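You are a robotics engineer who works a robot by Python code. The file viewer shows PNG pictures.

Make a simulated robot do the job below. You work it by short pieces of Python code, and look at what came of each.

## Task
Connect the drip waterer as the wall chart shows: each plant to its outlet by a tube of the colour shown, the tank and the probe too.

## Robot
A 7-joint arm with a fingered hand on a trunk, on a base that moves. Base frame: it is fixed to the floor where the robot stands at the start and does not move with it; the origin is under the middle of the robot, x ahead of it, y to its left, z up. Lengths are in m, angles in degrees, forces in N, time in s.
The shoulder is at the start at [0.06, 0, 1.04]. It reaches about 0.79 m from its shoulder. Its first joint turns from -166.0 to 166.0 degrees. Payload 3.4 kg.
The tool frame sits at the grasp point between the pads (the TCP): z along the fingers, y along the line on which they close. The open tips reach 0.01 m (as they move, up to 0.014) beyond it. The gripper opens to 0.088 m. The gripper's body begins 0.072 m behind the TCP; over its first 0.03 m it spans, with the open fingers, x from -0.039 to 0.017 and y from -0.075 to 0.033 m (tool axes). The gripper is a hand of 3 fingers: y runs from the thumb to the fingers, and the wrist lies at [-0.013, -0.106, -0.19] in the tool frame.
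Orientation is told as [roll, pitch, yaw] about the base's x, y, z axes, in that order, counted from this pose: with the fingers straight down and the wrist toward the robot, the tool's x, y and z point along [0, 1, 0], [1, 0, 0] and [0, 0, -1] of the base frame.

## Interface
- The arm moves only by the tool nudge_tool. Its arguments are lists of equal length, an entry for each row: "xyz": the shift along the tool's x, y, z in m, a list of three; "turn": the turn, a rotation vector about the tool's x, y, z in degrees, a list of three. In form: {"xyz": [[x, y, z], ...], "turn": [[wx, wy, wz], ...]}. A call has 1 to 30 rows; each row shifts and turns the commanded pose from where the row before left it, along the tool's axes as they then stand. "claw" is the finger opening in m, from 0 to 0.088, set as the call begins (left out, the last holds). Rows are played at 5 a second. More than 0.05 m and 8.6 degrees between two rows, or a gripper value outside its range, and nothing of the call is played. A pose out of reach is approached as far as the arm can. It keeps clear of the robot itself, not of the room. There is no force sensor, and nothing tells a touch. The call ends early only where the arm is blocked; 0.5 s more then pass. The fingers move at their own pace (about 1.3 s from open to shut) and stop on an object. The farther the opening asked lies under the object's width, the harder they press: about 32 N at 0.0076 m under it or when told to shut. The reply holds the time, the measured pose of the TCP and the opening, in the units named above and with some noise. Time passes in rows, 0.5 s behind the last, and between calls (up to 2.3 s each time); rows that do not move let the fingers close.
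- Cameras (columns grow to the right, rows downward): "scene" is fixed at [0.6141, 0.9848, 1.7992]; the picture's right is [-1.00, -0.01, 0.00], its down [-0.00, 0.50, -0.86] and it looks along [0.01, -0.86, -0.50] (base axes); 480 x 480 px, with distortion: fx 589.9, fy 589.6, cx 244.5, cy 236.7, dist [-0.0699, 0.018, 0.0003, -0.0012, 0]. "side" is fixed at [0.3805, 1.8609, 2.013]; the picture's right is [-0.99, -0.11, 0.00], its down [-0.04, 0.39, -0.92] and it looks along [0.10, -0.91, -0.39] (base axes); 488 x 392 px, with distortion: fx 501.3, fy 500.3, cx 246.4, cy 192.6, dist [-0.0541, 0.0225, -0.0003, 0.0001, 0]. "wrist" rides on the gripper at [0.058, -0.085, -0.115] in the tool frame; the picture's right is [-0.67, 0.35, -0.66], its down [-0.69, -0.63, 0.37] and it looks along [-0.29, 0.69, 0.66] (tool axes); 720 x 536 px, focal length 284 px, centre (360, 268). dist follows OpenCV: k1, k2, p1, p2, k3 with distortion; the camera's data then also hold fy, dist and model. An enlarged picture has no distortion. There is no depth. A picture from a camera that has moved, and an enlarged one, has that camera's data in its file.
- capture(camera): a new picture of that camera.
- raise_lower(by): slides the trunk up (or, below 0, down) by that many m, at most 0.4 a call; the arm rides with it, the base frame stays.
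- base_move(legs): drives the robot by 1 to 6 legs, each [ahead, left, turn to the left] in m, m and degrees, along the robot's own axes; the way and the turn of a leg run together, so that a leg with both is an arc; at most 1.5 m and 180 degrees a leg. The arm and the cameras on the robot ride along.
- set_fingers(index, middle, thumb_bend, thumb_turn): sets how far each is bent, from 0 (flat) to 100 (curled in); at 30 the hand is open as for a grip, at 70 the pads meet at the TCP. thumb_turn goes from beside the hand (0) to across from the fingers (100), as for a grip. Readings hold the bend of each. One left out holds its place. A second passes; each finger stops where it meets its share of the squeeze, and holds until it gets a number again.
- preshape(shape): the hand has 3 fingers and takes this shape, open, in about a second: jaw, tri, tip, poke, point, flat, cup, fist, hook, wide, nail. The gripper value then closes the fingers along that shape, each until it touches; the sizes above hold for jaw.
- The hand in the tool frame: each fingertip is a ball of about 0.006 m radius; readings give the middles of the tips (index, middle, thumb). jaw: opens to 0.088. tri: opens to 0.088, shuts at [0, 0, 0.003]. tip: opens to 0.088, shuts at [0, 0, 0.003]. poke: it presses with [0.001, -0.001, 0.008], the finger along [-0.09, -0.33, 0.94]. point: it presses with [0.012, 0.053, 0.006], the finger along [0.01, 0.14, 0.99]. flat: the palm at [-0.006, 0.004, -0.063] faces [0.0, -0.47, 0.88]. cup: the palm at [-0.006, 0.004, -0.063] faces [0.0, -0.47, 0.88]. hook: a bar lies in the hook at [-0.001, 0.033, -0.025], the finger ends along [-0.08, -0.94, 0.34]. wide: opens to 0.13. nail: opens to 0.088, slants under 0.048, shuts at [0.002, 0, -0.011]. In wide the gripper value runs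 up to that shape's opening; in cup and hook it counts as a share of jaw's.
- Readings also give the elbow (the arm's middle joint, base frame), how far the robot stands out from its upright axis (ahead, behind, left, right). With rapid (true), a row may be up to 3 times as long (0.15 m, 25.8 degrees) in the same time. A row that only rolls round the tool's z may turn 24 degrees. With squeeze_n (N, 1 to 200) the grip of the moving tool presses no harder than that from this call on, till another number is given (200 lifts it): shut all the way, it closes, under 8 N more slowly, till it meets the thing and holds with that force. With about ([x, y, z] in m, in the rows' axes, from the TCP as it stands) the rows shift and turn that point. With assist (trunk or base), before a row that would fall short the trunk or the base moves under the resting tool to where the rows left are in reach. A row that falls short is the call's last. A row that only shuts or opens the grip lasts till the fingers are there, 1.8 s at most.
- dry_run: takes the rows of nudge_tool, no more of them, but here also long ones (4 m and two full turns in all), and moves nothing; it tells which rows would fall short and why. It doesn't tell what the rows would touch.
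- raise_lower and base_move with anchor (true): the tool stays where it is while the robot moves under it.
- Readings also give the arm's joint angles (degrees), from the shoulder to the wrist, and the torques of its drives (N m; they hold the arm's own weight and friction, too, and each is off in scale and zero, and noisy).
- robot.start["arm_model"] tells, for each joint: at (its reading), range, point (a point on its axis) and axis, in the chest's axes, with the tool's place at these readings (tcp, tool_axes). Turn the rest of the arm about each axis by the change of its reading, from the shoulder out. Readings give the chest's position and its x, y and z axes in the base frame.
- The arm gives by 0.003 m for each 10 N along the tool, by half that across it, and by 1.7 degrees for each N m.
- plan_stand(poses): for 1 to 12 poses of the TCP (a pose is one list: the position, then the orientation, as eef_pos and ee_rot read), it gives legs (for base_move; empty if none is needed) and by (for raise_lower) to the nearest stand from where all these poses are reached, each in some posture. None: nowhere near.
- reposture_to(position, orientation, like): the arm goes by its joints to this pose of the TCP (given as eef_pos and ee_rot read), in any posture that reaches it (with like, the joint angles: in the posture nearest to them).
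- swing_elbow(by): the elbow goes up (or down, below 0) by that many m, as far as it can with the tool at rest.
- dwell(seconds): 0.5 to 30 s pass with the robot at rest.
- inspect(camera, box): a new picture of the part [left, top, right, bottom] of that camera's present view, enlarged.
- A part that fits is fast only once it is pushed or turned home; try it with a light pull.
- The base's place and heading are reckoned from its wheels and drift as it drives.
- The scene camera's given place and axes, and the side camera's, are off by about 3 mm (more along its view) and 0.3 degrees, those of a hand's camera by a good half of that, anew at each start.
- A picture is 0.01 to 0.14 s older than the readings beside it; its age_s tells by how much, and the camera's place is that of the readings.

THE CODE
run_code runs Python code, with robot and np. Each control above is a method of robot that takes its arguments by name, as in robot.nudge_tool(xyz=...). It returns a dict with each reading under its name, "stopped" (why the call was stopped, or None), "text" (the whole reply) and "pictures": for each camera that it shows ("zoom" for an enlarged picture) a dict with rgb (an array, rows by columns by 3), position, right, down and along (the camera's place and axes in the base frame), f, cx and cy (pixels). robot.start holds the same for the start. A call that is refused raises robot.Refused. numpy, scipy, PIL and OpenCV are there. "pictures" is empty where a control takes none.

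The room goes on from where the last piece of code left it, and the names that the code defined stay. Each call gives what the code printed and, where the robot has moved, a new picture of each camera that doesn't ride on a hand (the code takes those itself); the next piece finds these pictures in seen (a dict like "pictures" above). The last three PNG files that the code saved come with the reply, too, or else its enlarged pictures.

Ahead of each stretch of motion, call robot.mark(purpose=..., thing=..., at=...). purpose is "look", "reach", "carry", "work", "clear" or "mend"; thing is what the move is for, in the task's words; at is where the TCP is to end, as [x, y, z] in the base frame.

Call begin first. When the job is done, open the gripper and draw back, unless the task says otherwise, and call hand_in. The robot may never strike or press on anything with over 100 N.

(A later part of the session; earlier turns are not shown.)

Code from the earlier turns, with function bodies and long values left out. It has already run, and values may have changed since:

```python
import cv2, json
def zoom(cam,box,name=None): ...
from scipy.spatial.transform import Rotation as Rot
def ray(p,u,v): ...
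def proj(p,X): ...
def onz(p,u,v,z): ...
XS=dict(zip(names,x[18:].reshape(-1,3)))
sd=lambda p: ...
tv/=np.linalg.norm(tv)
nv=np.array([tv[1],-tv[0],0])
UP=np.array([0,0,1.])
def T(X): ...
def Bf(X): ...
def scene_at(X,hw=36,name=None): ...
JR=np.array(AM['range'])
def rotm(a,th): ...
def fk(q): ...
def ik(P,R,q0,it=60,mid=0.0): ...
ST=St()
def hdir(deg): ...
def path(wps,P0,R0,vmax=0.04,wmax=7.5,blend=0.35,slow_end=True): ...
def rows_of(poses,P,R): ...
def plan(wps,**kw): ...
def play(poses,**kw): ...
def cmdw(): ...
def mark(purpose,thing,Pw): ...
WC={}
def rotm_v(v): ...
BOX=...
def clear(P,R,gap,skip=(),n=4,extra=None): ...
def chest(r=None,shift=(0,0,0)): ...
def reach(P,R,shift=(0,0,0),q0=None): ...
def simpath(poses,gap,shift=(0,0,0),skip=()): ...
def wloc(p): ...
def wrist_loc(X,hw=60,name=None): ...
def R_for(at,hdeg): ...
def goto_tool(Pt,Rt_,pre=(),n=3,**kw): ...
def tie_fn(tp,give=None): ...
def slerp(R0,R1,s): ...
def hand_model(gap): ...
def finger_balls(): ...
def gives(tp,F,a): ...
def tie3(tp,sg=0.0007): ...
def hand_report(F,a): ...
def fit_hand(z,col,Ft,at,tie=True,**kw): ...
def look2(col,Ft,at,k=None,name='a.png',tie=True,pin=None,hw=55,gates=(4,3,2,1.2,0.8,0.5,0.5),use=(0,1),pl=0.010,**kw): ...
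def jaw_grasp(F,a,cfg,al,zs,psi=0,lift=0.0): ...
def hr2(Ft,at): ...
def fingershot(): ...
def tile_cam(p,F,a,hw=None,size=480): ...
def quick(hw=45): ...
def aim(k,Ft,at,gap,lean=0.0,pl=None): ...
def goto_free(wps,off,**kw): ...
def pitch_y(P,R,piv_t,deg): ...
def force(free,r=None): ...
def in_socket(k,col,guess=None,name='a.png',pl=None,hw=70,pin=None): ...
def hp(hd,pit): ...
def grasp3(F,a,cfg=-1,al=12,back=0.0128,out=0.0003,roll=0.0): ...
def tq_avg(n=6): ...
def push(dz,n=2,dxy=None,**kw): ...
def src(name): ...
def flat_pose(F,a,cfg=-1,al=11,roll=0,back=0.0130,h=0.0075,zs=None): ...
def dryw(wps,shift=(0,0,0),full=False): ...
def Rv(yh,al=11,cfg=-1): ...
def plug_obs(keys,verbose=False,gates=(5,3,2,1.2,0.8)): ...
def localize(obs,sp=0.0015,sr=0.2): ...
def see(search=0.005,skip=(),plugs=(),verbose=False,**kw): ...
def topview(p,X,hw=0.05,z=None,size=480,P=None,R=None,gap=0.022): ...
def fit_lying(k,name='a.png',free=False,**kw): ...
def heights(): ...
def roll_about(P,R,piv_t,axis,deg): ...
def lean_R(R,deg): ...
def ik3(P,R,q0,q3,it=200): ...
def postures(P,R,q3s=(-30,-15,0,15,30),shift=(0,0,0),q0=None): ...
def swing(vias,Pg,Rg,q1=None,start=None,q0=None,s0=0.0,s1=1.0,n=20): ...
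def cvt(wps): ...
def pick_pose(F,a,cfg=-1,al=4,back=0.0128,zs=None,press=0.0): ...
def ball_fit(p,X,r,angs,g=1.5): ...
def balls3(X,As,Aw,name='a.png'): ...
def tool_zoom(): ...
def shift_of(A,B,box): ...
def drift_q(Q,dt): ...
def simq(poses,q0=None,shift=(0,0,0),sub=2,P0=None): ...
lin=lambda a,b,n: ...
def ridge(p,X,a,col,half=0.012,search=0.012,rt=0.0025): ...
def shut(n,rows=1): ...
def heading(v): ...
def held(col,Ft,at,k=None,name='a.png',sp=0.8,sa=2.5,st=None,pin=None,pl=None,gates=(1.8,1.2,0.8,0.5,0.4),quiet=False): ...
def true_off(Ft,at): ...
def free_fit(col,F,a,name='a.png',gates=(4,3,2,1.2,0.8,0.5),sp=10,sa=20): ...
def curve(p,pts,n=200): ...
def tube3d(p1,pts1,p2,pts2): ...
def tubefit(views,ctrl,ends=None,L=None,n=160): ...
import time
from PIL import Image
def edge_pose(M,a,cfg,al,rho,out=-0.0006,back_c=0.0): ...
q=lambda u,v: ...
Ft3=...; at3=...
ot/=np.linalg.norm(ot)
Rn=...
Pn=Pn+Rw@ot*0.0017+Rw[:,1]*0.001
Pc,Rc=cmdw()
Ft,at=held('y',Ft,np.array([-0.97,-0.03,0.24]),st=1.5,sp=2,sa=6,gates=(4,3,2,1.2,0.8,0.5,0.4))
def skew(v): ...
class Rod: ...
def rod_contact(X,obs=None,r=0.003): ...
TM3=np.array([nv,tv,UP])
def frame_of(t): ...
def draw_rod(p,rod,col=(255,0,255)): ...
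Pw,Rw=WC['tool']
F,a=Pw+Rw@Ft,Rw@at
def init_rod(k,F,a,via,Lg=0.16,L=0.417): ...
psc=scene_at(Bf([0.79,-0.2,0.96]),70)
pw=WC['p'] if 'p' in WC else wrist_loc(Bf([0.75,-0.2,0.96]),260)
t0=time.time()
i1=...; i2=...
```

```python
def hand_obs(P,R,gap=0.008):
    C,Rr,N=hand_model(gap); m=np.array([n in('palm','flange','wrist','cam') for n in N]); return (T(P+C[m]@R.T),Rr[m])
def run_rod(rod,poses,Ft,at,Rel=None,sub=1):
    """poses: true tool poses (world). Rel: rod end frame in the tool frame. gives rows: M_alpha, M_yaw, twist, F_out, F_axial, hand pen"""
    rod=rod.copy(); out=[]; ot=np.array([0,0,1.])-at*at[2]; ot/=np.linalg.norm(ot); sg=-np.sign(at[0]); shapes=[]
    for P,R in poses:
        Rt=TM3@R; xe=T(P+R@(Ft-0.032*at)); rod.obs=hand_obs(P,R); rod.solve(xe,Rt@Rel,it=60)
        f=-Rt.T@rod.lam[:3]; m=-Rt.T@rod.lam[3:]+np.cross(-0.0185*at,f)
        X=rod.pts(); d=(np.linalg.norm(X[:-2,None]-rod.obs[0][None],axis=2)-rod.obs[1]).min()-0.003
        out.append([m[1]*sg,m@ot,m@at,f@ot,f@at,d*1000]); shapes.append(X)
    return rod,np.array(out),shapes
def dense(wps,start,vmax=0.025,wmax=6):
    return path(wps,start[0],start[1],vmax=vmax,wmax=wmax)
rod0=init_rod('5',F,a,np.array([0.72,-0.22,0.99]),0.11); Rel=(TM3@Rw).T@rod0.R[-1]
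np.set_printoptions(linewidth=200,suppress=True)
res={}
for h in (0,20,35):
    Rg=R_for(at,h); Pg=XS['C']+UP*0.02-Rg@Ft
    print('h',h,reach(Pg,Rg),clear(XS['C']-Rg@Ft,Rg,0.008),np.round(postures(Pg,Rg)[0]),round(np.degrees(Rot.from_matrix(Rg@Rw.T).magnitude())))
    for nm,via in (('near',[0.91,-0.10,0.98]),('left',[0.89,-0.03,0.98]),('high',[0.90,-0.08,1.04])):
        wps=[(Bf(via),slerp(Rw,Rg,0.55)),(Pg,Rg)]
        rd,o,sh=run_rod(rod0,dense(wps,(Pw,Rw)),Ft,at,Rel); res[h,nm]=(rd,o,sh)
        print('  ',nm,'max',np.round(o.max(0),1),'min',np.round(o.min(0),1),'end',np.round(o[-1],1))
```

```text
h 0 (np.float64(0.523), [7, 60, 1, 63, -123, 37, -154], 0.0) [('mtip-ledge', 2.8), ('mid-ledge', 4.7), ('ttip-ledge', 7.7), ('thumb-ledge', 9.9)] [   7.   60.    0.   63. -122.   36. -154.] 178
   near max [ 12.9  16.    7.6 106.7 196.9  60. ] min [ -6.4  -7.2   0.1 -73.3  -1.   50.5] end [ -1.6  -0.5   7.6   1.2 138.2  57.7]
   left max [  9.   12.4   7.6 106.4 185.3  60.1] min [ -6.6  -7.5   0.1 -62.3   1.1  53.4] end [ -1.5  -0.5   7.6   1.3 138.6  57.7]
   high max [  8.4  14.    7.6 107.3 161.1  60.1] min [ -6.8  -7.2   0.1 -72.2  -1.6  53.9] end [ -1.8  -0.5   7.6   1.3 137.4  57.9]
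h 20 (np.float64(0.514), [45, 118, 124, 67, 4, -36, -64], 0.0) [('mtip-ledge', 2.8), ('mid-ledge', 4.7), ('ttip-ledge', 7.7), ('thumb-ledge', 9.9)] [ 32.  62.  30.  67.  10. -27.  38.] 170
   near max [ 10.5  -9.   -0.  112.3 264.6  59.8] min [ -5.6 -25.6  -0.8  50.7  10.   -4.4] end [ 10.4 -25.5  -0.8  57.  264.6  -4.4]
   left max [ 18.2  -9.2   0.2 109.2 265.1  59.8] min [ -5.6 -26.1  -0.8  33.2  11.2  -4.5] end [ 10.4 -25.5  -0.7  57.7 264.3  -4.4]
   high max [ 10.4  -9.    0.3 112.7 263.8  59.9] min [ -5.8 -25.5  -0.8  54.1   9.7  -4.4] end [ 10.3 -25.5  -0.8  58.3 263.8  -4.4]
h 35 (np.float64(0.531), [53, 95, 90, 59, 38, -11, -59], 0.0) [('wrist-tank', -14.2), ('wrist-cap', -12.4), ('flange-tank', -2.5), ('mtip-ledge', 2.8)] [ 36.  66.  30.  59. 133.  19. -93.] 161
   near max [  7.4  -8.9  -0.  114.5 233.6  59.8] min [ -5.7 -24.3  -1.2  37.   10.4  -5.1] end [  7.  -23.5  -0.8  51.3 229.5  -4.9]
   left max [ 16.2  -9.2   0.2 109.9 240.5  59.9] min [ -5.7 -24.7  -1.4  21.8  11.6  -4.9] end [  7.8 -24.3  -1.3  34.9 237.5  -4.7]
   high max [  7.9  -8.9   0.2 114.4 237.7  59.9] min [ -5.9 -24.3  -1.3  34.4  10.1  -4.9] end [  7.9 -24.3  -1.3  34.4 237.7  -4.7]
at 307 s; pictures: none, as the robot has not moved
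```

```python
def RA(plug_heading,plug_down,roll):
    """tool rotation: plug heading, plug pitch below the horizontal, hand rolled about the plug (0: above it, >0: finger side lower)"""
    a_=hp(plug_heading,plug_down); y=hdir(plug_heading+90)*(1 if at[0]<0 else -1); yt=np.array([0,1.,0]); yt=yt-(yt@at)*at; yt/=np.linalg.norm(yt)
    R=np.c_[a_,y,np.cross(a_,y)]@np.c_[at,yt,np.cross(at,yt)].T
    return rotm(a_,np.radians(roll*np.sign(at[0])))@R
for gj,Lg in ((0.75,0.11),(2,0.11),(0.75,0.14)):
    rod0=init_rod('5',F,a,np.array([0.72,-0.22,0.99]),Lg); rod0.gj=gj; Rel=(TM3@Rw).T@rod0.R[-1]
    for h in (-10,5):
        Rg=R_for(at,h); Pg=XS['C']+UP*0.02-Rg@Ft
        for nm,vi in (('roll-left',[([0.86,-0.08,0.97],RA(10,30,45)),([0.90,-0.11,0.98],R_for(at,-50))]),
                      ('yaw',[([0.83,-0.06,0.97],RA(70,10,10)),([0.88,-0.09,0.98],RA(130,50,0))]),
                      ('far',[([0.83,-0.02,0.97],RA(60,25,25)),([0.90,-0.04,0.98],RA(120,65,10))]),
                      ('low',[([0.85,-0.09,0.95],RA(50,35,25)),([0.92,-0.12,0.955],RA(110,75,20))])):
            wps=[(Bf(p_),R_) for p_,R_ in vi]+[(Pg,Rg)]
            rd,o,sh=run_rod(rod0,dense(wps,(Pw,Rw)),Ft,at,Rel); res[gj,Lg,h,nm]=(rd,o,sh)
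            print(gj,Lg,h,nm,'max',np.round(o.max(0)),'min',np.round(o.min(0)),'end',np.round(o[-1]),'apex',np.round(sh[-1][13],3))
```

```text
0.75 0.11 -10 roll-left max [  2.  10.   7. 109. 157.  61.] min [ -9.  -8.   0. -91.   9.  57.] end [ -1.  -1.   7. -15. 139.  58.] apex [ 0.938 -0.277  1.113]
0.75 0.11 -10 yaw max [  5.  15.   7. 118. 202.  60.] min [ -7.  -7.  -1. -16.   5.  55.] end [ -2.  -1.   7. -15. 139.  58.] apex [ 0.939 -0.278  1.112]
0.75 0.11 -10 far max [ -0.  10.   7. 109. 177.  60.] min [ -7.  -8.   0. -28.   8.  57.] end [ -2.  -1.   7. -15. 139.  58.] apex [ 0.939 -0.278  1.113]
0.75 0.11 -10 low max [  6.  13.   7. 111. 191.  60.] min [ -7.  -7.  -0. -65.   8.  55.] end [ -1.  -1.   7. -15. 139.  58.] apex [ 0.938 -0.277  1.113]
0.75 0.11 5 roll-left max [  2.  10.   8. 109. 157.  61.] min [ -9.  -8.   0. -91.   9.  57.] end [ -2.  -0.   8.  10. 137.  58.] apex [ 0.942 -0.279  1.111]
0.75 0.11 5 yaw max [  5.  15.   8. 118. 203.  61.] min [-7. -7. -1. -7.  5. 55.] end [ -2.  -0.   8.  10. 136.  58.] apex [ 0.944 -0.28   1.11 ]
0.75 0.11 5 far max [ -0.  10.   8. 109. 177.  60.] min [ -7.  -8.   0. -21.   8.  57.] end [ -2.  -0.   8.  10. 136.  58.] apex [ 0.944 -0.28   1.111]
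0.75 0.11 5 low max [  6.  13.   8. 111. 191.  60.] min [ -7.  -7.  -0. -65.   8.  55.] end [ -2.  -0.   8.  10. 136.  58.] apex [ 0.943 -0.28   1.111]
2 0.11 -10 roll-left max [ -0.  13.  11. 110. 170.  65.] min [ -13.   -8.    0. -114.    9.   58.] end [-13.  -3.  10. -72.  46.  64.] apex [ 1.019 -0.276  1.002]
2 0.11 -10 yaw max [  1.  16.  10. 112. 220.  65.] min [-14. -10.  -2. -71.   6.  56.] end [-14.  -3.   9. -71.  48.  65.] apex [ 1.019 -0.274  0.999]
2 0.11 -10 far max [ -4.  13.  11. 110. 197.  64.] min [-14.  -8.   0. -72.   8.  59.] end [-13.  -3.  10. -72.  46.  64.] apex [ 1.019 -0.276  1.002]
2 0.11 -10 low max [ 18.  18.  11. 109. 276.  60.] min [  -7.   -7.   -1. -100.    8.   24.] end [ 18.  17.  11. -66. 276.  24.] apex [ 0.808 -0.218  1.005]
2 0.11 5 roll-left max [ -0.  13.  10. 110. 170.  65.] min [ -14.   -8.    0. -114.    9.   58.] end [-13.  -0.  10. -64.  33.  64.] apex [ 1.018 -0.271  0.998]
2 0.11 5 yaw max [  2.  16.  11. 112. 220.  64.] min [-13. -10.  -2. -64.   6.  56.] end [-13.  -0.  10. -64.  33.  64.] apex [ 1.018 -0.271  0.998]
2 0.11 5 far max [ -3.  13.  11. 110. 197.  65.] min [-14.  -8.   0. -64.   8.  59.] end [-13.  -0.  10. -64.  33.  64.] apex [ 1.018 -0.271  0.998]
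2 0.11 5 low max [ 22.  18.  11. 109. 287.  60.] min [ -7.  -7.  -1. -98.   8.  10.] end [ 22.  14.  11. -37. 287.  10.] apex [ 0.812 -0.221  0.989]
0.75 0.14 -10 roll-left max [ 2.  3.  8. 39. 77. 59.] min [ -3.  -9.   0. -81.  25.  50.] end [  2.  -0.   8. -27.  70.  57.] apex [ 0.917 -0.265  1.119]
0.75 0.14 -10 yaw max [  9.   9.   8.  39. 143.  57.] min [  1.  -9.  -0. -58.  19.  46.] end [  2.  -0.   8. -27.  70.  57.] apex [ 0.918 -0.265  1.119]
0.75 0.14 -10 far max [ 2.  4.  8. 38. 97. 59.] min [ -3.  -9.   0. -46.  22.  48.] end [  2.  -0.   8. -27.  70.  57.] apex [ 0.918 -0.265  1.119]
0.75 0.14 -10 low max [  7.   7.   8.  39. 112.  57.] min [  0.  -9.   0. -84.  21.  48.] end [  2.  -0.   8. -27.  70.  57.] apex [ 0.917 -0.265  1.119]
0.75 0.14 5 roll-left max [ 2.  3.  8. 39. 77. 59.] min [ -3.  -9.   0. -81.  25.  51.] end [ 2. -1.  8. -5. 69. 56.] apex [ 0.919 -0.265  1.119]
0.75 0.14 5 yaw max [  9.   9.   8.  39. 143.  57.] min [  0.  -9.  -0. -58.  19.  46.] end [ 2. -1.  8. -5. 69. 56.] apex [ 0.919 -0.265  1.119]
0.75 0.14 5 far max [ 2.  4.  8. 38. 97. 59.] min [ -3.  -9.   0. -42.  22.  49.] end [ 2. -1.  8. -5. 69. 56.] apex [ 0.919 -0.265  1.119]
0.75 0.14 5 low max [  7.   7.   8.  39. 112.  57.] min [  0.  -9.   0. -84.  21.  48.] end [ 2. -1.  8. -5. 69. 56.] apex [ 0.919 -0.265  1.119]
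at 307 s; pictures: none, as the robot has not moved
```

```python
Pw,Rw=WC['tool']
Rg=R_for(at,-5); Pg=XS['C']+UP*0.022-Rg@Ft
wps=[(Bf([0.83,-0.02,0.97]),RA(60,25,25)),(Bf([0.90,-0.04,0.985]),RA(120,65,10)),(Pg+UP*0.008-nv*0.015+tv*0.02,slerp(RA(120,65,10),Rg,0.9)),(Pg,Rg,3)]
for w in wps: print(reach(w[0],w[1]),T(w[1][:,2]))
ps=plan(cvt(wps),vmax=0.025,wmax=5.5); print(simpath(ps,0.008)); print(dryw(cvt(wps)))
print(src('simq'))
```

```text
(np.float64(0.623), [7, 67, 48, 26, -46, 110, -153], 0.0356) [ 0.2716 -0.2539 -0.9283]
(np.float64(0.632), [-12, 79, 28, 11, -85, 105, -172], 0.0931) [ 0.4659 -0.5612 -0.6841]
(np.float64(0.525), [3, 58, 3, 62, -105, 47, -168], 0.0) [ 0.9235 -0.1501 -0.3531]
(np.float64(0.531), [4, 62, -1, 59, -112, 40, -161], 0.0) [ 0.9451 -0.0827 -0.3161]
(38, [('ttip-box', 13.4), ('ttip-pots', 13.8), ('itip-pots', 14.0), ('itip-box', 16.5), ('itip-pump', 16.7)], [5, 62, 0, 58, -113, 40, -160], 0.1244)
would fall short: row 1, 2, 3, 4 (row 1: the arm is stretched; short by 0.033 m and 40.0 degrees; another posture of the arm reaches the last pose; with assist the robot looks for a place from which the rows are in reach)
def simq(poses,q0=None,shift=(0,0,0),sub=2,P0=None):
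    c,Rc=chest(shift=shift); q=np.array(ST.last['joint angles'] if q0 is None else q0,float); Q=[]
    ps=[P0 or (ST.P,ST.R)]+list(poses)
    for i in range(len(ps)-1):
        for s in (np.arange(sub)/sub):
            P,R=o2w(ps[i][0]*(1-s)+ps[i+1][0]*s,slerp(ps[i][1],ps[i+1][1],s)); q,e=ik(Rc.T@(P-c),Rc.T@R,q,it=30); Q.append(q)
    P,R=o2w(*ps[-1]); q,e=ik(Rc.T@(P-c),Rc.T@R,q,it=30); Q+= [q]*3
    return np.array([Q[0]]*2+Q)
at 307 s; pictures: scene, side
```

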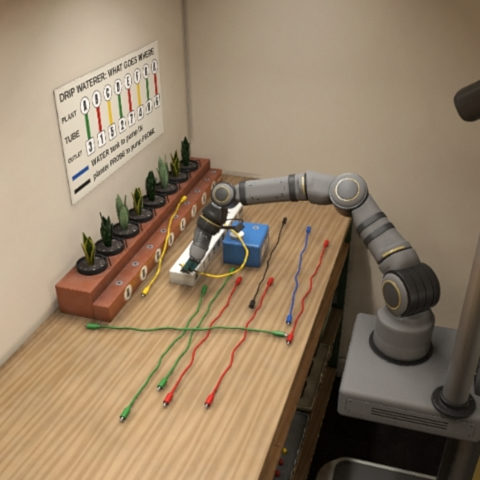

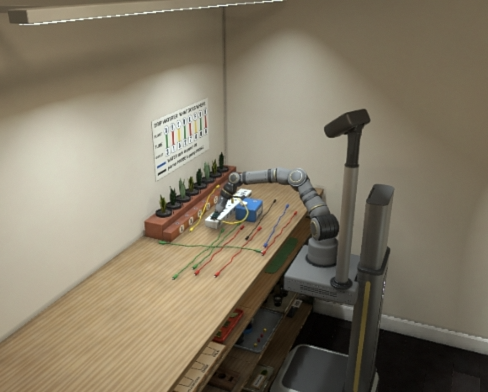

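```python
rods=[]
for gj,Lg in ((0.75,0.11),(2,0.11)):
    rd=init_rod('5',F,a,np.array([0.72,-0.22,0.99]),Lg); rd.gj=gj; rods.append((rd,(TM3@Rw).T@rd.R[-1]))
q1=[4,62,-1,59,-112,40,-161]; cands=[]
for via in ([0.85,-0.06,0.97],[0.85,-0.02,0.97],[0.88,-0.09,0.97],[0.82,-0.04,0.97],[0.87,-0.05,0.96],[0.83,0.01,0.96]):
  for s_ in (0.4,0.55):
    wps=swing([(s_,Bf(via)),(0.88,Pg+UP*0.008-nv*0.012+tv*0.012)],Pg,Rg,q1=q1,s1=0.95)
    ps=plan(cvt(wps),vmax=0.025,wmax=5.5); sp_=simpath(ps,0.008)
    oo=[run_rod(rd,dense(wps,(Pw,Rw)),Ft,at,Rel)[1] for rd,Rel in rods]
    print(via,s_,sp_[0],sp_[1][:2],sp_[3],[np.round([o[:,0].max(),o[:,0].min(),o[:,1].max(),o[:,5].min()]).tolist() for o in oo])
```

```text
[0.85, -0.06, 0.97] 0.4 34 [('ttip-box', 13.4), ('ttip-pots', 13.8)] 0.0 [[14.0, -7.0, 14.0, 50.0], [19.0, -7.0, 20.0, 19.0]]
[0.85, -0.06, 0.97] 0.55 34 [('ttip-box', 13.4), ('ttip-pots', 13.8)] 0.0 [[12.0, -7.0, 13.0, 52.0], [19.0, -7.0, 19.0, 19.0]]
[0.85, -0.02, 0.97] 0.4 34 [('ttip-box', 13.4), ('ttip-pots', 13.8)] 0.0 [[13.0, -7.0, 13.0, 51.0], [19.0, -8.0, 20.0, 19.0]]
[0.85, -0.02, 0.97] 0.55 34 [('ttip-box', 13.4), ('ttip-pots', 13.8)] 0.0 [[11.0, -7.0, 12.0, 53.0], [19.0, -7.0, 19.0, 19.0]]
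[0.88, -0.09, 0.97] 0.4 34 [('ttip-box', 13.4), ('ttip-pots', 13.8)] 0.0 [[15.0, -7.0, 15.0, 49.0], [19.0, -7.0, 20.0, 19.0]]
[0.88, -0.09, 0.97] 0.55 34 [('ttip-box', 13.4), ('ttip-pots', 13.8)] 0.0 [[14.0, -7.0, 14.0, 50.0], [19.0, -7.0, 20.0, 19.0]]
[0.82, -0.04, 0.97] 0.4 34 [('ttip-box', 13.4), ('ttip-pots', 13.8)] 0.0 [[13.0, -7.0, 13.0, 51.0], [19.0, -8.0, 19.0, 19.0]]
[0.82, -0.04, 0.97] 0.55 34 [('ttip-box', 13.4), ('ttip-pots', 13.8)] 0.0 [[11.0, -7.0, 12.0, 53.0], [19.0, -7.0, 19.0, 19.0]]
[0.87, -0.05, 0.96] 0.4 34 [('mid-pump', 10.8), ('ttip-box', 13.4)] 0.0 [[14.0, -7.0, 14.0, 50.0], [19.0, -7.0, 20.0, 19.0]]
[0.87, -0.05, 0.96] 0.55 34 [('mid-pump', 10.1), ('ttip-box', 13.4)] 0.0 [[12.0, -7.0, 13.0, 52.0], [19.0, -7.0, 20.0, 19.0]]
[0.83, 0.01, 0.96] 0.4 34 [('ttip-box', 13.4), ('ttip-pots', 13.8)] 0.0 [[12.0, -8.0, 12.0, 52.0], [19.0, -10.0, 20.0, 19.0]]
[0.83, 0.01, 0.96] 0.55 34 [('ttip-box', 13.4), ('ttip-pots', 13.8)] 0.0 [[10.0, -7.0, 11.0, 53.0], [19.0, -8.0, 19.0, 19.0]]
at 307 s; pictures: none, as the robot has not moved
```

```python
def qtrack(poses,q0=None,shift=(0,0,0),gap=0.008,skip=(),step=2):
    c,Rc=chest(shift=shift); q=np.array(ST.last['joint angles'] if q0 is None else q0,float); Q=[];E=0;cl=99;dm=0
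    for i,(P,R) in enumerate(poses):
        q,e=ik(Rc.T@(P-c),Rc.T@R,q,it=12); Q.append(q); E=max(E,e)
        dm=max(dm,np.linalg.norm(P+R@np.array([-0.013,-0.106,-0.19])-(c+Rc@np.array([0.0608,0,0]))))
        if i%step==0 and 1<i<len(poses)-3: cl=min(cl,clear(P,R,gap,skip,n=1)[0][1])
    Q=np.array(Q); return Q,E,cl,dm
def cost_path(x,show_=False):
    wps=[(Bf(x[i:i+3]/100),RA(*(x[i+3:i+6]*5))) for i in (0,6)]+[(Pg,Rg,1)]
    ds=dense(wps,(Pw,Rw),vmax=0.04,wmax=10)
    Q,E,cl,dm=qtrack(ds); mg=np.minimum(Q-JR[:,0],JR[:,1]-Q).min()
    c=len(ds)*0.3+max(0,dm-0.56)*2000+max(0,12-cl)*1.0+max(0,4-mg)*2+E*1000+np.abs(np.diff(Q,axis=0)).max()*0.1
    if c>60 and not show_: return c+40
    oo=[run_rod(rd,ds,Ft,at,Rel)[1] for rd,Rel in rods]
    c+=sum(max(o[:,0].max(),0)+0.2*np.abs(o[:,1]).max()+max(0,25-o[:,5].min())*0.2 for o in oo)
    if show_: print(len(ds),round(dm,3),cl,round(mg),E,np.round(Q[-1]),[np.round([o[:,0].max(),o[:,0].min(),o[:,1].max(),o[:,5].min(),o[-1,0]]).tolist() for o in oo]); return wps
    return c
print(JR.T)
rng=np.random.default_rng(0)
def es(f,x,sig,tmax=50,lam=10):
    t0=time.time(); best=(f(x),x.copy()); n=0
    while time.time()-t0<tmax:
        X=best[1]+rng.normal(size=(lam,len(x)))*sig*rng.choice([0.3,0.6,1.0],size=(lam,1))*(rng.random((lam,len(x)))<0.6); cs=[f(v) for v in X]; n+=lam
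        i=int(np.argmin(cs))
        if cs[i]<best[0]: best=(cs[i],X[i])
    print('evals',n,'cost',round(best[0],1)); return best[1]
x0=np.array([77,-3,96, 65/5,20/5,30/5, 83,-5,97,120/5,60/5,25/5]); print(cost_path(x0)); cost_path(x0,True)
xb=es(cost_path,x0,2.0,45); print(np.round(xb.reshape(2,6)*[1,1,1,5,5,5])); wps=cost_path(xb,True)
```

```text
[[-164.  -84. -147.    2. -164. -115. -172.]
 [ 164.  118.  147.  147.  164.  115.  172.]]
74.11315183702686
21 0.54 24.0 0 0.030675967676868594 [  15.   64.   20.   59. -125.   47. -166.] [[2.0, -7.0, 11.0, 56.0, -2.0], [19.0, -7.0, 17.0, 19.0, 19.0]]
evals 30 cost 12.4
[[ 75.  -5.  98.  67.  18.  43.]
 [ 84.   0.  98. 117.  81.  31.]]
23 0.531 28.4 5 7.973144860331385e-05 [  15.   64.   20.   59. -125.   48. -166.] [[-1.0, -8.0, 10.0, 58.0, -2.0], [-4.0, -14.0, 12.0, 59.0, -14.0]]
at 307 s; pictures: none, as the robot has not moved
```

```python
rods=[]
for gj,Lg in ((1.2,0.095),(3,0.11)):
    rd=init_rod('5',F,a,np.array([0.72,-0.22,0.99]),Lg); rd.gj=gj; rods.append((rd,(TM3@Rw).T@rd.R[-1]))
cost_path(xb,True)
xb2=es(cost_path,xb,2.0,100); print(np.round(xb2.reshape(2,6)*[1,1,1,5,5,5])); wps=cost_path(xb2,True)
```

```text
23 0.531 28.4 5 7.973144860331385e-05 [  15.   64.   20.   59. -125.   48. -166.] [[-5.0, -18.0, 19.0, 59.0, -18.0], [-6.0, -14.0, 14.0, 59.0, -12.0]]
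evals 50 cost 12.7
[[76.  2. 96. 69. 22. 26.]
 [83.  0. 96. 99. 89. 41.]]
23 0.557 29.2 6 6.553871425054121e-05 [  11.   62.   11.   59. -120.   45. -164.] [[-9.0, -18.0, 14.0, 61.0, -18.0], [-6.0, -14.0, 9.0, 60.0, -12.0]]
at 307 s; pictures: none, as the robot has not moved
```

```python
x=(xb+xb2)/2; wps=cost_path(x,True)
wps=wps[:2]+[(Pg+UP*0.004,Rg,1)]
ps=plan(cvt(wps),vmax=0.025,wmax=6); sp_=simpath(ps,0.008); print(sp_)
xyz,turn=rows_of(ps,ST.P,ST.R); d_=robot.dry_run(xyz=xyz[:30],turn=turn[:30])['text'].split('\nfingertips')[0]; print(d_)
if sp_[3]<0.002 and 'every row' in d_:
    mark('carry','yellow tube to plant C',Pg)
    r=play(ps)
    Pw,Rw=see()
    Ft,at=held('y',Ft,at,k='C',st=1.5,sp=2,sa=6,gates=(4,3,2,1.2,0.8,0.5,0.4)); true_off(Ft,at)
```

```text
23 0.531 29.1 6 8.7034876114488e-05 [  13.   63.   16.   59. -123.   46. -165.] [[-7.0, -18.0, 17.0, 60.0, -18.0], [-6.0, -14.0, 12.0, 60.0, -12.0]]
(37, [('ttip-pots', 13.8), ('itip-pots', 14.0), ('ttip-box', 14.7), ('itip-pump', 16.8), ('mtip-box', 17.3)], [13, 63, 16, 58, -123, 46, -165], 0.0001)
every row is in reach
t 315.5 stopped None TCP(dtz) [ 0.9809 -0.1702  0.9718] off cmd mm [-0.9 -1.5 -2.4] deg [ 0.1  0.2 -0.4] gap 0.0001
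  q [12.1, 62.6, 13.6, 58.1, -120.8, 44.9, -165.2] tq [0.58, -12.6, 0.94, -7.25, -0.42, 0.56, 0.08] elbow [ 0.5122 -0.0489  1.1247] tips [[0.0054, -0.0006, 0.002], [-0.0098, -0.0011, 0.003], [-0.0019, 0.001, 0.0018]] [71.0, 72.0, 70.0, 100.0]
loc ['C', '4'] cost 0.5 tool-reading mm [-1.8  1.3 -0.5] tool-cmd [-2.7 -0.2 -2.9] sd [0.29 0.42 0.42] rot [ 0.01  0.02 -0.07]
in hand F [-0.015  -0.0024  0.008 ] a [-0.9394 -0.1329  0.3161] alpha 18.6 behind [21.3  6.7 14.7] outward [-0.9  3.   1.7] give [-11.2  -9.4 -11.1] sd [2. 2. 2. 6. 6.] [0, 0]
  cost 0.0 scene shift mm [0. 0. 0.] tool-cmd [-2.7 -0.2 -2.9]
  pin tip - socket mm [-0.44 -1.24 14.86] face - socket [-0.5  -1.27 24.36] tilt deg [0.4 0.1]
  nominal tips: behind [21.1  7.  16.3] outward [-2.4  2.4 -0.2]
at 317 s; pictures: scene, side, a.png
```

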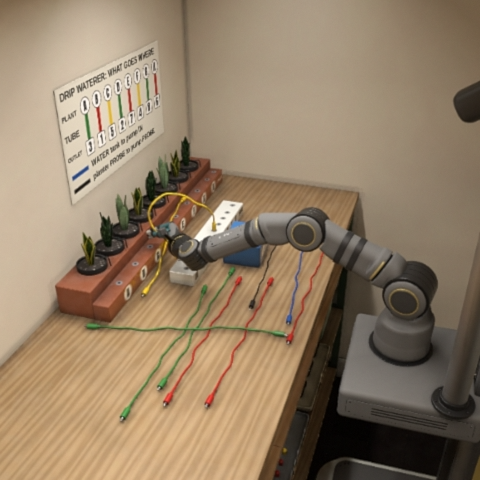

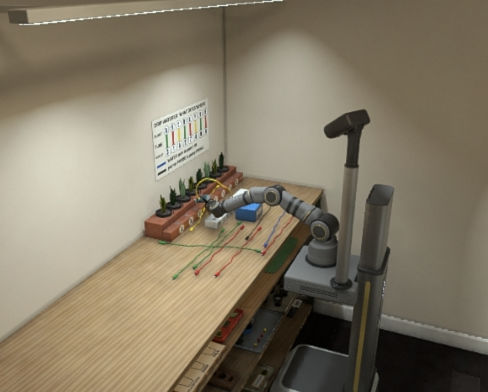

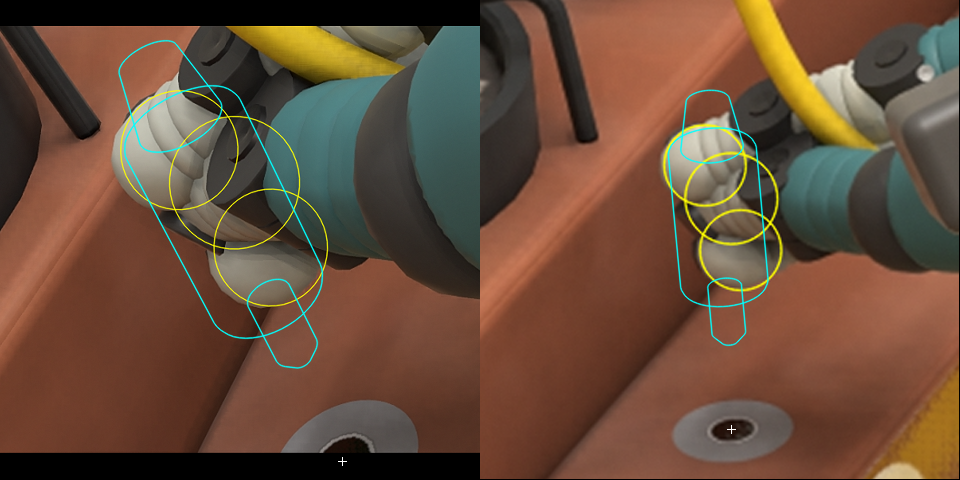

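```python
Pw,Rw=WC['tool']; X=Pw
a_=np.asarray(robot.capture(camera='wrist')['pictures']['wrist']['rgb']); b=np.asarray(scene_at(X+Bf([-0.04,-0.04,0.02]),55)['rgb'])
ps_=sd(robot.capture(camera='side')['pictures']['side']); u=[int(round(v)) for v in proj(ps_,X)]
c=np.asarray(zoom('side',[u[0]-25,u[1]-35,u[0]+55,u[1]+30])['rgb'])
Image.fromarray(np.hstack([np.asarray(Image.fromarray(x).resize((int(x.shape[1]*536/x.shape[0]),536))) for x in (a_,b,c)])).save('b.png')
```

```text
at 317 s; pictures: b.png
```

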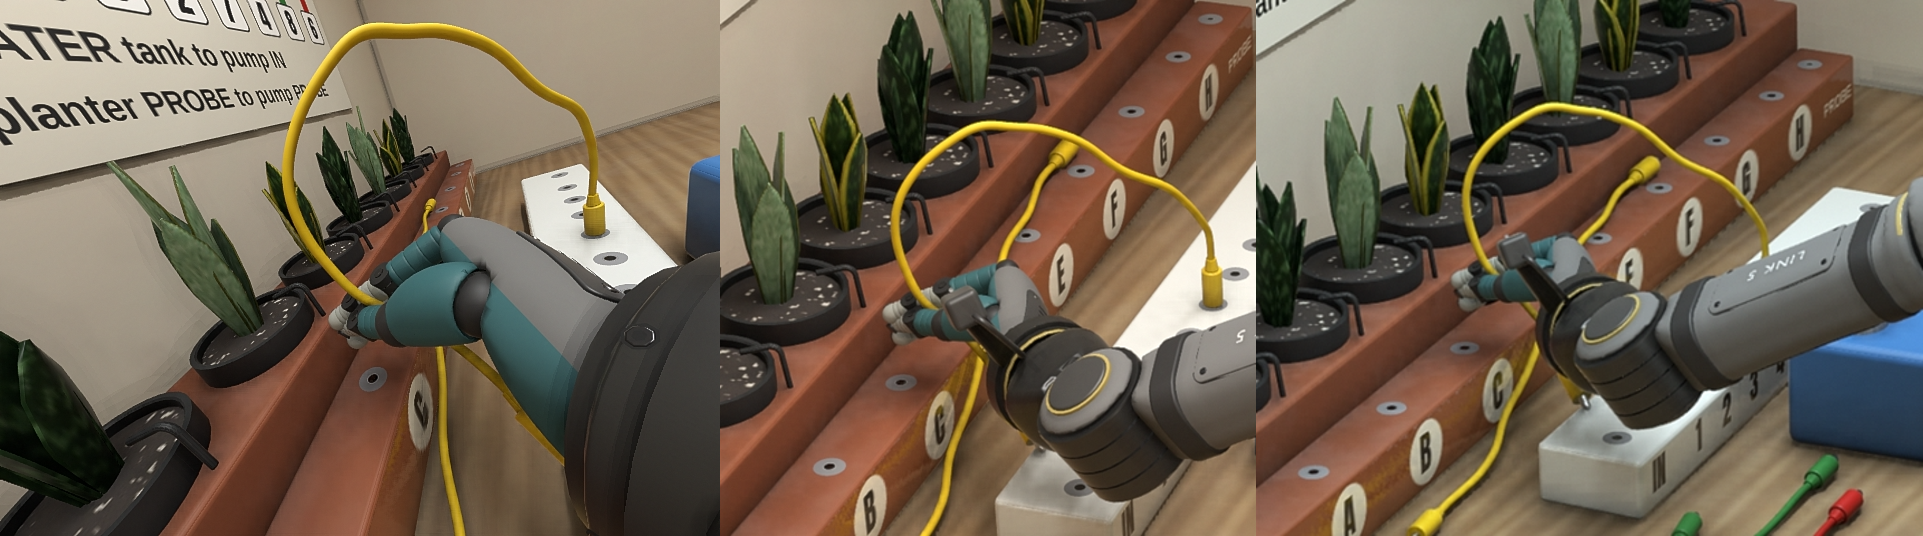

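```python
Pw,Rw=see()
Xp=Bf([0.895,-0.105,0.93])
pw_=wrist_loc(Xp,200); ps_=scene_at(Xp,30)
sd0=sd(robot.capture(camera='side')['pictures']['side']); u=[int(round(v)) for v in proj(sd0,Xp)]
pd_=sd(zoom('side',[u[0]-25,u[1]-20,u[0]+25,u[1]+20]))
Image.fromarray(np.asarray(pw_['rgb'])).save('a.png'); Image.fromarray(np.hstack([np.asarray(ps_['rgb'])[:392],np.asarray(pd_['rgb'])])).resize((968*2,392*2),Image.LANCZOS).save('b.png')
print(src('free_fit'),src('wrist_loc'))
```

```text
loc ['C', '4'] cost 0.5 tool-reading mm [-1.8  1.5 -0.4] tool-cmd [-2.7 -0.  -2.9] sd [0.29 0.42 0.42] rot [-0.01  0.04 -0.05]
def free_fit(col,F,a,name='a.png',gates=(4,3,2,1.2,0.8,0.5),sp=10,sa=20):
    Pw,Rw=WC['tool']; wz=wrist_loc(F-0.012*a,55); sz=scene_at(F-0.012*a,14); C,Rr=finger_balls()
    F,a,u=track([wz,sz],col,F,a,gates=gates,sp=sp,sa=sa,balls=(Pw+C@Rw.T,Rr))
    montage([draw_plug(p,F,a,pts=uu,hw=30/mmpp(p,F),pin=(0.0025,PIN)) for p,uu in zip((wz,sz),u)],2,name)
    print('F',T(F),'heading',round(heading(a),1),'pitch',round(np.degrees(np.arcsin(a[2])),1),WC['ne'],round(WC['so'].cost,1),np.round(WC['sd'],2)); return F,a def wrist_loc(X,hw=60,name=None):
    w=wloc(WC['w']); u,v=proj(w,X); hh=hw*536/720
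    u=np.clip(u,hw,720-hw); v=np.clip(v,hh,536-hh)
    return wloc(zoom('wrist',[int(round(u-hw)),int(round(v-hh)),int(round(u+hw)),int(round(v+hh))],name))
at 317 s; pictures: a.png, b.png
```

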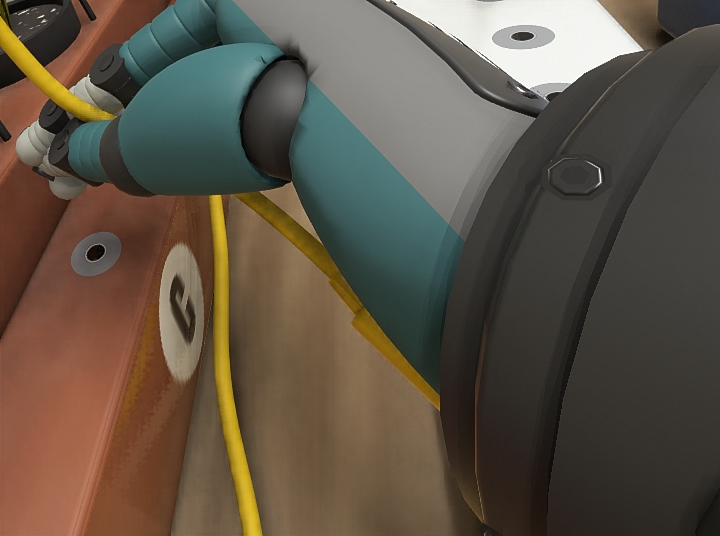

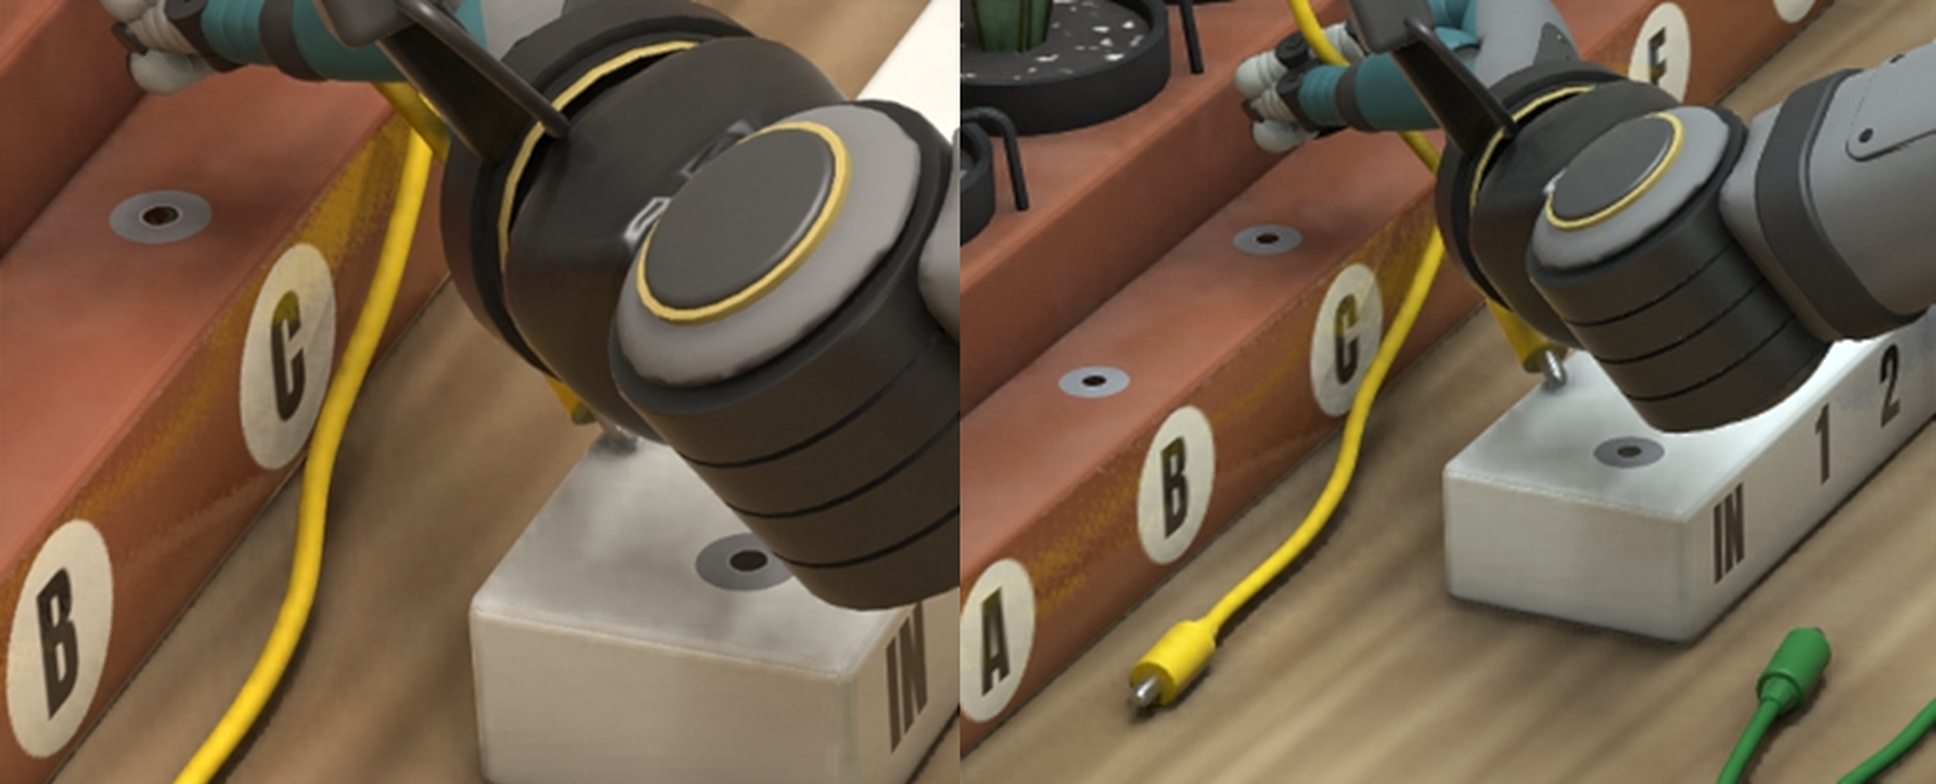

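```python
pin_s=ray(ps_,628/2,440/2); pin_d=ray(pd_,(1556-960)/2,380/2)
print('pin on pump top',T(onz(ps_,628/2,440/2,0.9225)),T(onz(pd_,(1556-960)/2,380/2,0.9225)))
Xpin=onz(ps_,628/2,440/2,0.9225)
# the tube's straight last stretch: plane from the hand camera, rays from the scene camera
o,d1=ray(pw_,245,195); _,d2=ray(pw_,335,270); n_=np.cross(d1,d2); n_/=np.linalg.norm(n_)
def on_plane(r): return r[0]+r[1]*((o-r[0])@n_)/(r[1]@n_)
for uv in ((398,92),(440,148),(628,440)): print(uv,T(on_plane(ray(ps_,uv[0]/2,uv[1]/2))))
for uv in ((1412,135),(1438,168),(1556,380)): print(uv,T(on_plane(ray(pd_,(uv[0]-960)/2,uv[1]/2))))
w0_=wloc(WC['w']); s0_=scene_at(Pw+Bf([-0.04,-0.04,0.02]),55)
k_=480/536
Y=tube3d(s0_,[((x-720)*k_,y*k_) for x,y in ((930,305),(905,272),(897,225),(915,175),(960,138),(1010,126),(1070,140),(1125,170),(1175,190),(1205,225),(1212,255))],w0_,[(380,302),(345,285),(310,245),(290,190),(297,120),(325,65),(365,32),(420,31),(475,42),(520,75),(565,97),(588,135),(594,190)])
print(np.round((Y[0]-Pw)@Rw*1000,1))
```

```text
pin on pump top [ 0.8793 -0.133   0.9225] [ 0.8807 -0.1334  0.9225]
(398, 92) [ 0.94   -0.18    0.9553]
(440, 148) [ 0.9255 -0.1647  0.955 ]
(628, 440) [ 0.9039 -0.1871  0.8849]
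(1412, 135) [ 0.9497 -0.1896  0.9564]
(1438, 168) [ 0.9304 -0.167   0.9597]
(1556, 380) [ 0.9028 -0.1767  0.8992]
(188.05970149253733, 273.13432835820896) [ 0.9592 -0.1681  0.9851] 0.0
(165.67164179104478, 243.5820895522388) [ 0.9683 -0.1589  1.0101] 0.0
(158.50746268656718, 201.49253731343285) [ 0.9714 -0.1606  1.0388] 0.0
(174.6268656716418, 156.71641791044777) [ 0.9637 -0.1729  1.0653] 0.1
(214.92537313432837, 123.58208955223881) [ 0.9416 -0.1889  1.0839] 0.2
(259.70149253731347, 112.83582089552239) [ 0.9214 -0.2118  1.0833] 0.0
(313.43283582089555, 125.37313432835822) [ 0.8956 -0.2358  1.0666] 0.2
(362.6865671641791, 152.23880597014926) [ 0.8719 -0.2585  1.0395] 0.4
(407.4626865671642, 170.1492537313433) [ 0.8535 -0.2897  1.0136] 0.4
(434.32835820895525, 201.49253731343285) [ 0.8446 -0.3143  0.9789] 0.3
(440.5970149253732, 228.3582089552239) [ 0.8435 -0.3214  0.9555] 0.4
[  6.7   2.  -23.1]
at 317 s; pictures: 1753_zoom.png
```

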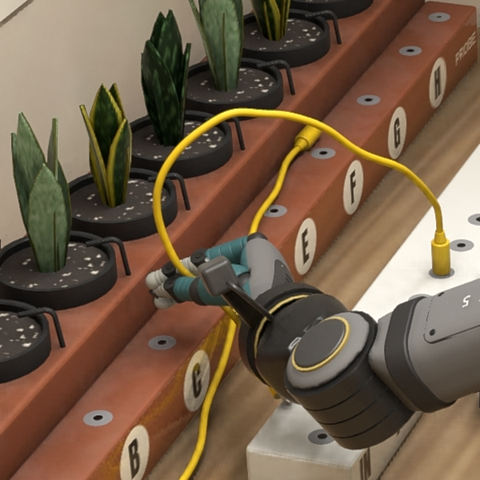

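```python
ap=Bf([-0.079,0.035,-0.0625]); ap/=np.linalg.norm(ap); Fp=Xpin-ap*0.008; Mp=Fp-0.0125*ap; print(T(Fp),T(Mp))
for hd in (156,166,176,186):
  for rho_ in (0,12,25):
    P_,R_=edge_pose(Mp,hp(hd,36),-1,8,rho_ or 1e-6,out=0)
    ps=plan(cvt([(P_,R_)])); sp_=simpath(ps,0.024)
    print(hd,rho_,reach(P_,R_)[0],sp_[2:],clear(P_,R_,0.022,n=2),[np.round(q).astype(int).tolist() for q in postures(P_,R_,q3s=(-30,0,30))[:2]])
```

```text
[ 0.8852 -0.1356  0.9272] [ 0.8945 -0.1397  0.9345]
156 0 0.577 ([14, 70, 47, 35, -89, 88, -172], 0.1796) [('mtip-pump', 4.8), ('mid-pump', 9.2)] []
156 12 0.553 ([28, 65, 58, 52, -89, 80, -172], 0.1732) [('mtip-pump', 1.9), ('mid-pump', 4.8)] [[16, 60, 30, 46, 116, -71, -46], [3, 57, 0, 45, 142, -64, -52]]
156 25 0.534 ([41, 66, 69, 63, -89, 71, -172], 0.1848) [('mtip-pump', -1.2), ('mid-pump', 0.0)] [[8, 50, 0, 57, -26, 50, 118], [23, 53, 30, 57, 127, -57, -52]]
166 0 0.554 ([22, 63, 48, 52, -89, 80, -172], 0.1803) [('mtip-pump', 4.8), ('mid-pump', 9.2)] [[13, 62, 30, 45, 107, -75, -47], [1, 59, 0, 45, 133, -67, -52]]
166 12 0.538 ([34, 62, 60, 62, -89, 72, -172], 0.192) [('mtip-pump', 1.9), ('mid-pump', 4.8)] [[20, 55, 30, 55, 117, -62, -52], [5, 52, 0, 55, -37, 54, 121]]
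166 25 0.528 ([46, 67, 73, 67, -89, 66, -172], 0.2182) [('mtip-pump', -0.8), ('mid-pump', 0.0)] [[10, 48, 0, 60, -20, 45, 104], [-6, 51, -30, 60, 12, 44, 89]]
176 0 0.534 ([28, 58, 49, 63, -89, 70, -172], 0.1915) [('mtip-pump', 4.8), ('mid-pump', 9.2)] [[18, 55, 30, 58, 107, -64, -49], [2, 52, 0, 58, 132, -55, -56]]
176 12 0.526 ([41, 61, 62, 68, -89, 65, -172], 0.2174) [('mtip-pump', 2.2), ('mid-pump', 4.8)] [[7, 48, 0, 62, -34, 45, 111], [23, 51, 30, 62, 119, -53, -60]]
176 25 0.527 ([51, 69, 77, 70, -89, 63, -172], 0.2574) [('mid-pump', 0.6), ('mtip-pump', 0.8)] [[-4, 51, -30, 61, -159, -42, -108], [13, 48, 0, 61, -12, 41, 88]]
186 0 0.517 ([34, 54, 49, 71, -89, 60, -172], 0.209) [('mtip-pump', 5.3), ('mid-pump', 9.2)] [[22, 51, 30, 66, 107, -54, -55], [5, 47, 0, 66, 131, -44, -62]]
186 12 0.518 ([47, 61, 65, 73, -89, 58, -172], 0.2494) [('mtip-pump', 3.6), ('mid-pump', 5.5)] [[9, 46, 0, 65, -28, 38, 97], [-8, 49, -30, 65, 6, 36, 79]]
186 25 0.529 ([55, 73, 81, 71, -90, 61, -172], 0.3019) [('mtip-pump', 3.0), ('mid-pump', 3.4)] [[-1, 52, -30, 60, -150, -43, -125], [15, 48, 0, 60, -2, 40, 70]]
at 317 s; pictures: none, as the robot has not moved
```

```python
print(src('w2o'),src('meas'),src('sync'),src('chest'),src('toolR'),src('cmdw'),sep='\n')
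ARCH=np.vstack([Y,[Y[0]*(1-s)+Xpin*s for s in (0.25,0.5,0.75,1)]])
def arch_clear(P,R,gap,pts):
    C,Rr,N=hand_model(gap); d=np.linalg.norm((P+C@R.T)[:,None]-pts[None],axis=2)-Rr[:,None]-0.003; i=np.unravel_index(d.argmin(),d.shape); return N[i[0]],round(d.min()*1000,1)
def densify(Yp,step=0.004):
    return np.vstack([np.linspace(Yp[i],Yp[i+1],max(2,int(np.linalg.norm(Yp[i+1]-Yp[i])/step))) for i in range(len(Yp)-1)])
AP=densify(np.vstack([[Xpin],Y]))
Pw,Rw=WC['tool']
wps=[(Pw+Bf([-0.03,0.002,0.022]),Rw,2),(Pw+Bf([-0.08,0.025,0.05]),Rw),(Bf([0.79,-0.03,1.09]),Rw)]
print([arch_clear(P,R,0.035,AP) for P,R in dense(wps,(Pw,Rw),vmax=0.015)])
ps=plan(cvt(wps)); sp_=simpath(ps,0.035); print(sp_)
Pq,Rq=edge_pose(Mp,hp(168,36),-1,8,6,out=0); Ph=Bf([0.82,-0.10,1.05])
qs=postures(Ph,Rq,q3s=(-15,0,15,30),q0=[10,55,15,55,120,-60,-50]); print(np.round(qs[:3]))
def jpath(q0,q1,n=20,gap=0.03,pts=None):
    c,Rc=chest(); out=[]
    for s in np.linspace(0,1,n):
        p,R_=fk(np.array(q0)*(1-s)+np.array(q1)*s)[:2]; P,R=c+Rc@p,Rc@R_; out.append((np.round(T(P),2).tolist(),clear(P,R,gap,n=1)[0],arch_clear(P,R,gap,pts) if pts is not None else None))
    return out
for o in jpath(sp_[2],qs[0],12,pts=AP): print(o)
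```

```text
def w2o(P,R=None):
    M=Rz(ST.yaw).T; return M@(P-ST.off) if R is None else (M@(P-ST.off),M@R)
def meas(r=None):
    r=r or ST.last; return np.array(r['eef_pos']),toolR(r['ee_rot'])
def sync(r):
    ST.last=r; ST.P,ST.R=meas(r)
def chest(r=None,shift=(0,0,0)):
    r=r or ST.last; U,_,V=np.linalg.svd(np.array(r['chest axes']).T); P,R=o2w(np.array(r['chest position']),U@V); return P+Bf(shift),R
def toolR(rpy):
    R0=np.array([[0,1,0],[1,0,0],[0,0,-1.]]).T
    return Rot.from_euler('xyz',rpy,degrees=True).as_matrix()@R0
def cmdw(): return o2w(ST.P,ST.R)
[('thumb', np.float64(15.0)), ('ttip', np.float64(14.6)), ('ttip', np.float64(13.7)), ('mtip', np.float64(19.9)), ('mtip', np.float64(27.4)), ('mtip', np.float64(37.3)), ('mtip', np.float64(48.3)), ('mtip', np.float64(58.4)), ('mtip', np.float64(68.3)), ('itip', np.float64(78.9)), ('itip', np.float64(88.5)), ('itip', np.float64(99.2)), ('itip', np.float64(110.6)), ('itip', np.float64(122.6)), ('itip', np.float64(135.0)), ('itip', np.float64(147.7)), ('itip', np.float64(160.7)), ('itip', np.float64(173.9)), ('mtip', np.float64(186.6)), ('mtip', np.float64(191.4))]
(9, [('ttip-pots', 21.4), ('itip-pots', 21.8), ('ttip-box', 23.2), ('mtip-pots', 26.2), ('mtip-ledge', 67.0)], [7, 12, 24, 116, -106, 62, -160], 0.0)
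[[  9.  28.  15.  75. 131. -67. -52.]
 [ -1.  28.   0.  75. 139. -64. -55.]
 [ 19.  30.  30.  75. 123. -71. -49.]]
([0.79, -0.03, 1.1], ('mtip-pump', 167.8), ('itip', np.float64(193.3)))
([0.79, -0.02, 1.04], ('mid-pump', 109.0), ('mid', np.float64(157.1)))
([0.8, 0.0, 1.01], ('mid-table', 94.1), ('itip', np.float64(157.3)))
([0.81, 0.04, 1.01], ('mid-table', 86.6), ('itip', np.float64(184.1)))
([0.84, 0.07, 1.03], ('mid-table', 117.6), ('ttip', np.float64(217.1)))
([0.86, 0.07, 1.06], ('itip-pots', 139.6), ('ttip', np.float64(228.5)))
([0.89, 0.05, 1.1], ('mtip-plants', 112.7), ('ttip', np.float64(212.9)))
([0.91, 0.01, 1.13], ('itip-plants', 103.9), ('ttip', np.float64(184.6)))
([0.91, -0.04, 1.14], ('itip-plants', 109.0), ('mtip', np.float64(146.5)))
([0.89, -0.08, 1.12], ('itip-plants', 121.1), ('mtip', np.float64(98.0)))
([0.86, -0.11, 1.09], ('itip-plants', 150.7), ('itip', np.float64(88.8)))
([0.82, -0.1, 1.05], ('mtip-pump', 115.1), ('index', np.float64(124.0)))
at 317 s; pictures: none, as the robot has not moved
```

```python
mark('mend','yellow tube (let go to grip its plug anew)',wps[-1][0])
r=play([(ST.P,ST.R)]*2+plan(cvt(wps),vmax=0.035),claw=0.035,squeeze_n=30)
Pw,Rw=see()
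s0_=scene_at(Bf([0.91,-0.19,0.98]),55); w0_=wloc(WC['w'])
Image.fromarray(np.hstack([np.asarray(Image.fromarray(np.asarray(s0_['rgb'])).resize((536,536))),np.asarray(w0_['rgb'])])).save('b.png')
```

```text
t 320.8 stopped None TCP(dtz) [ 0.7931 -0.0309  1.0934] off cmd mm [ 0.4 -1.   0.5] deg [ 0.   0.1 -0.4] gap 0.0334
  q [8.5, 13.2, 25.5, 115.4, -106.1, 62.6, -160.3] tq [-0.01, -7.4, 1.12, -6.31, -0.39, 0.78, -0.02] elbow [ 0.3632 -0.0022  1.2881] tips [[0.0059, 0.0229, 0.0036], [-0.0088, 0.0229, 0.0032], [0.0, -0.0233, 0.0031]] [54.0, 54.0, 55.0, 100.0]
loc ['IN', 'A', 'B', 'D'] cost 0.6 tool-reading mm [-1.1  1.6 -0.9] tool-cmd [-0.7  0.6 -0.4] sd [0.48 0.34 0.44] rot [-0.03  0.13 -0.01]
at 321 s; pictures: scene, side, b.png
```

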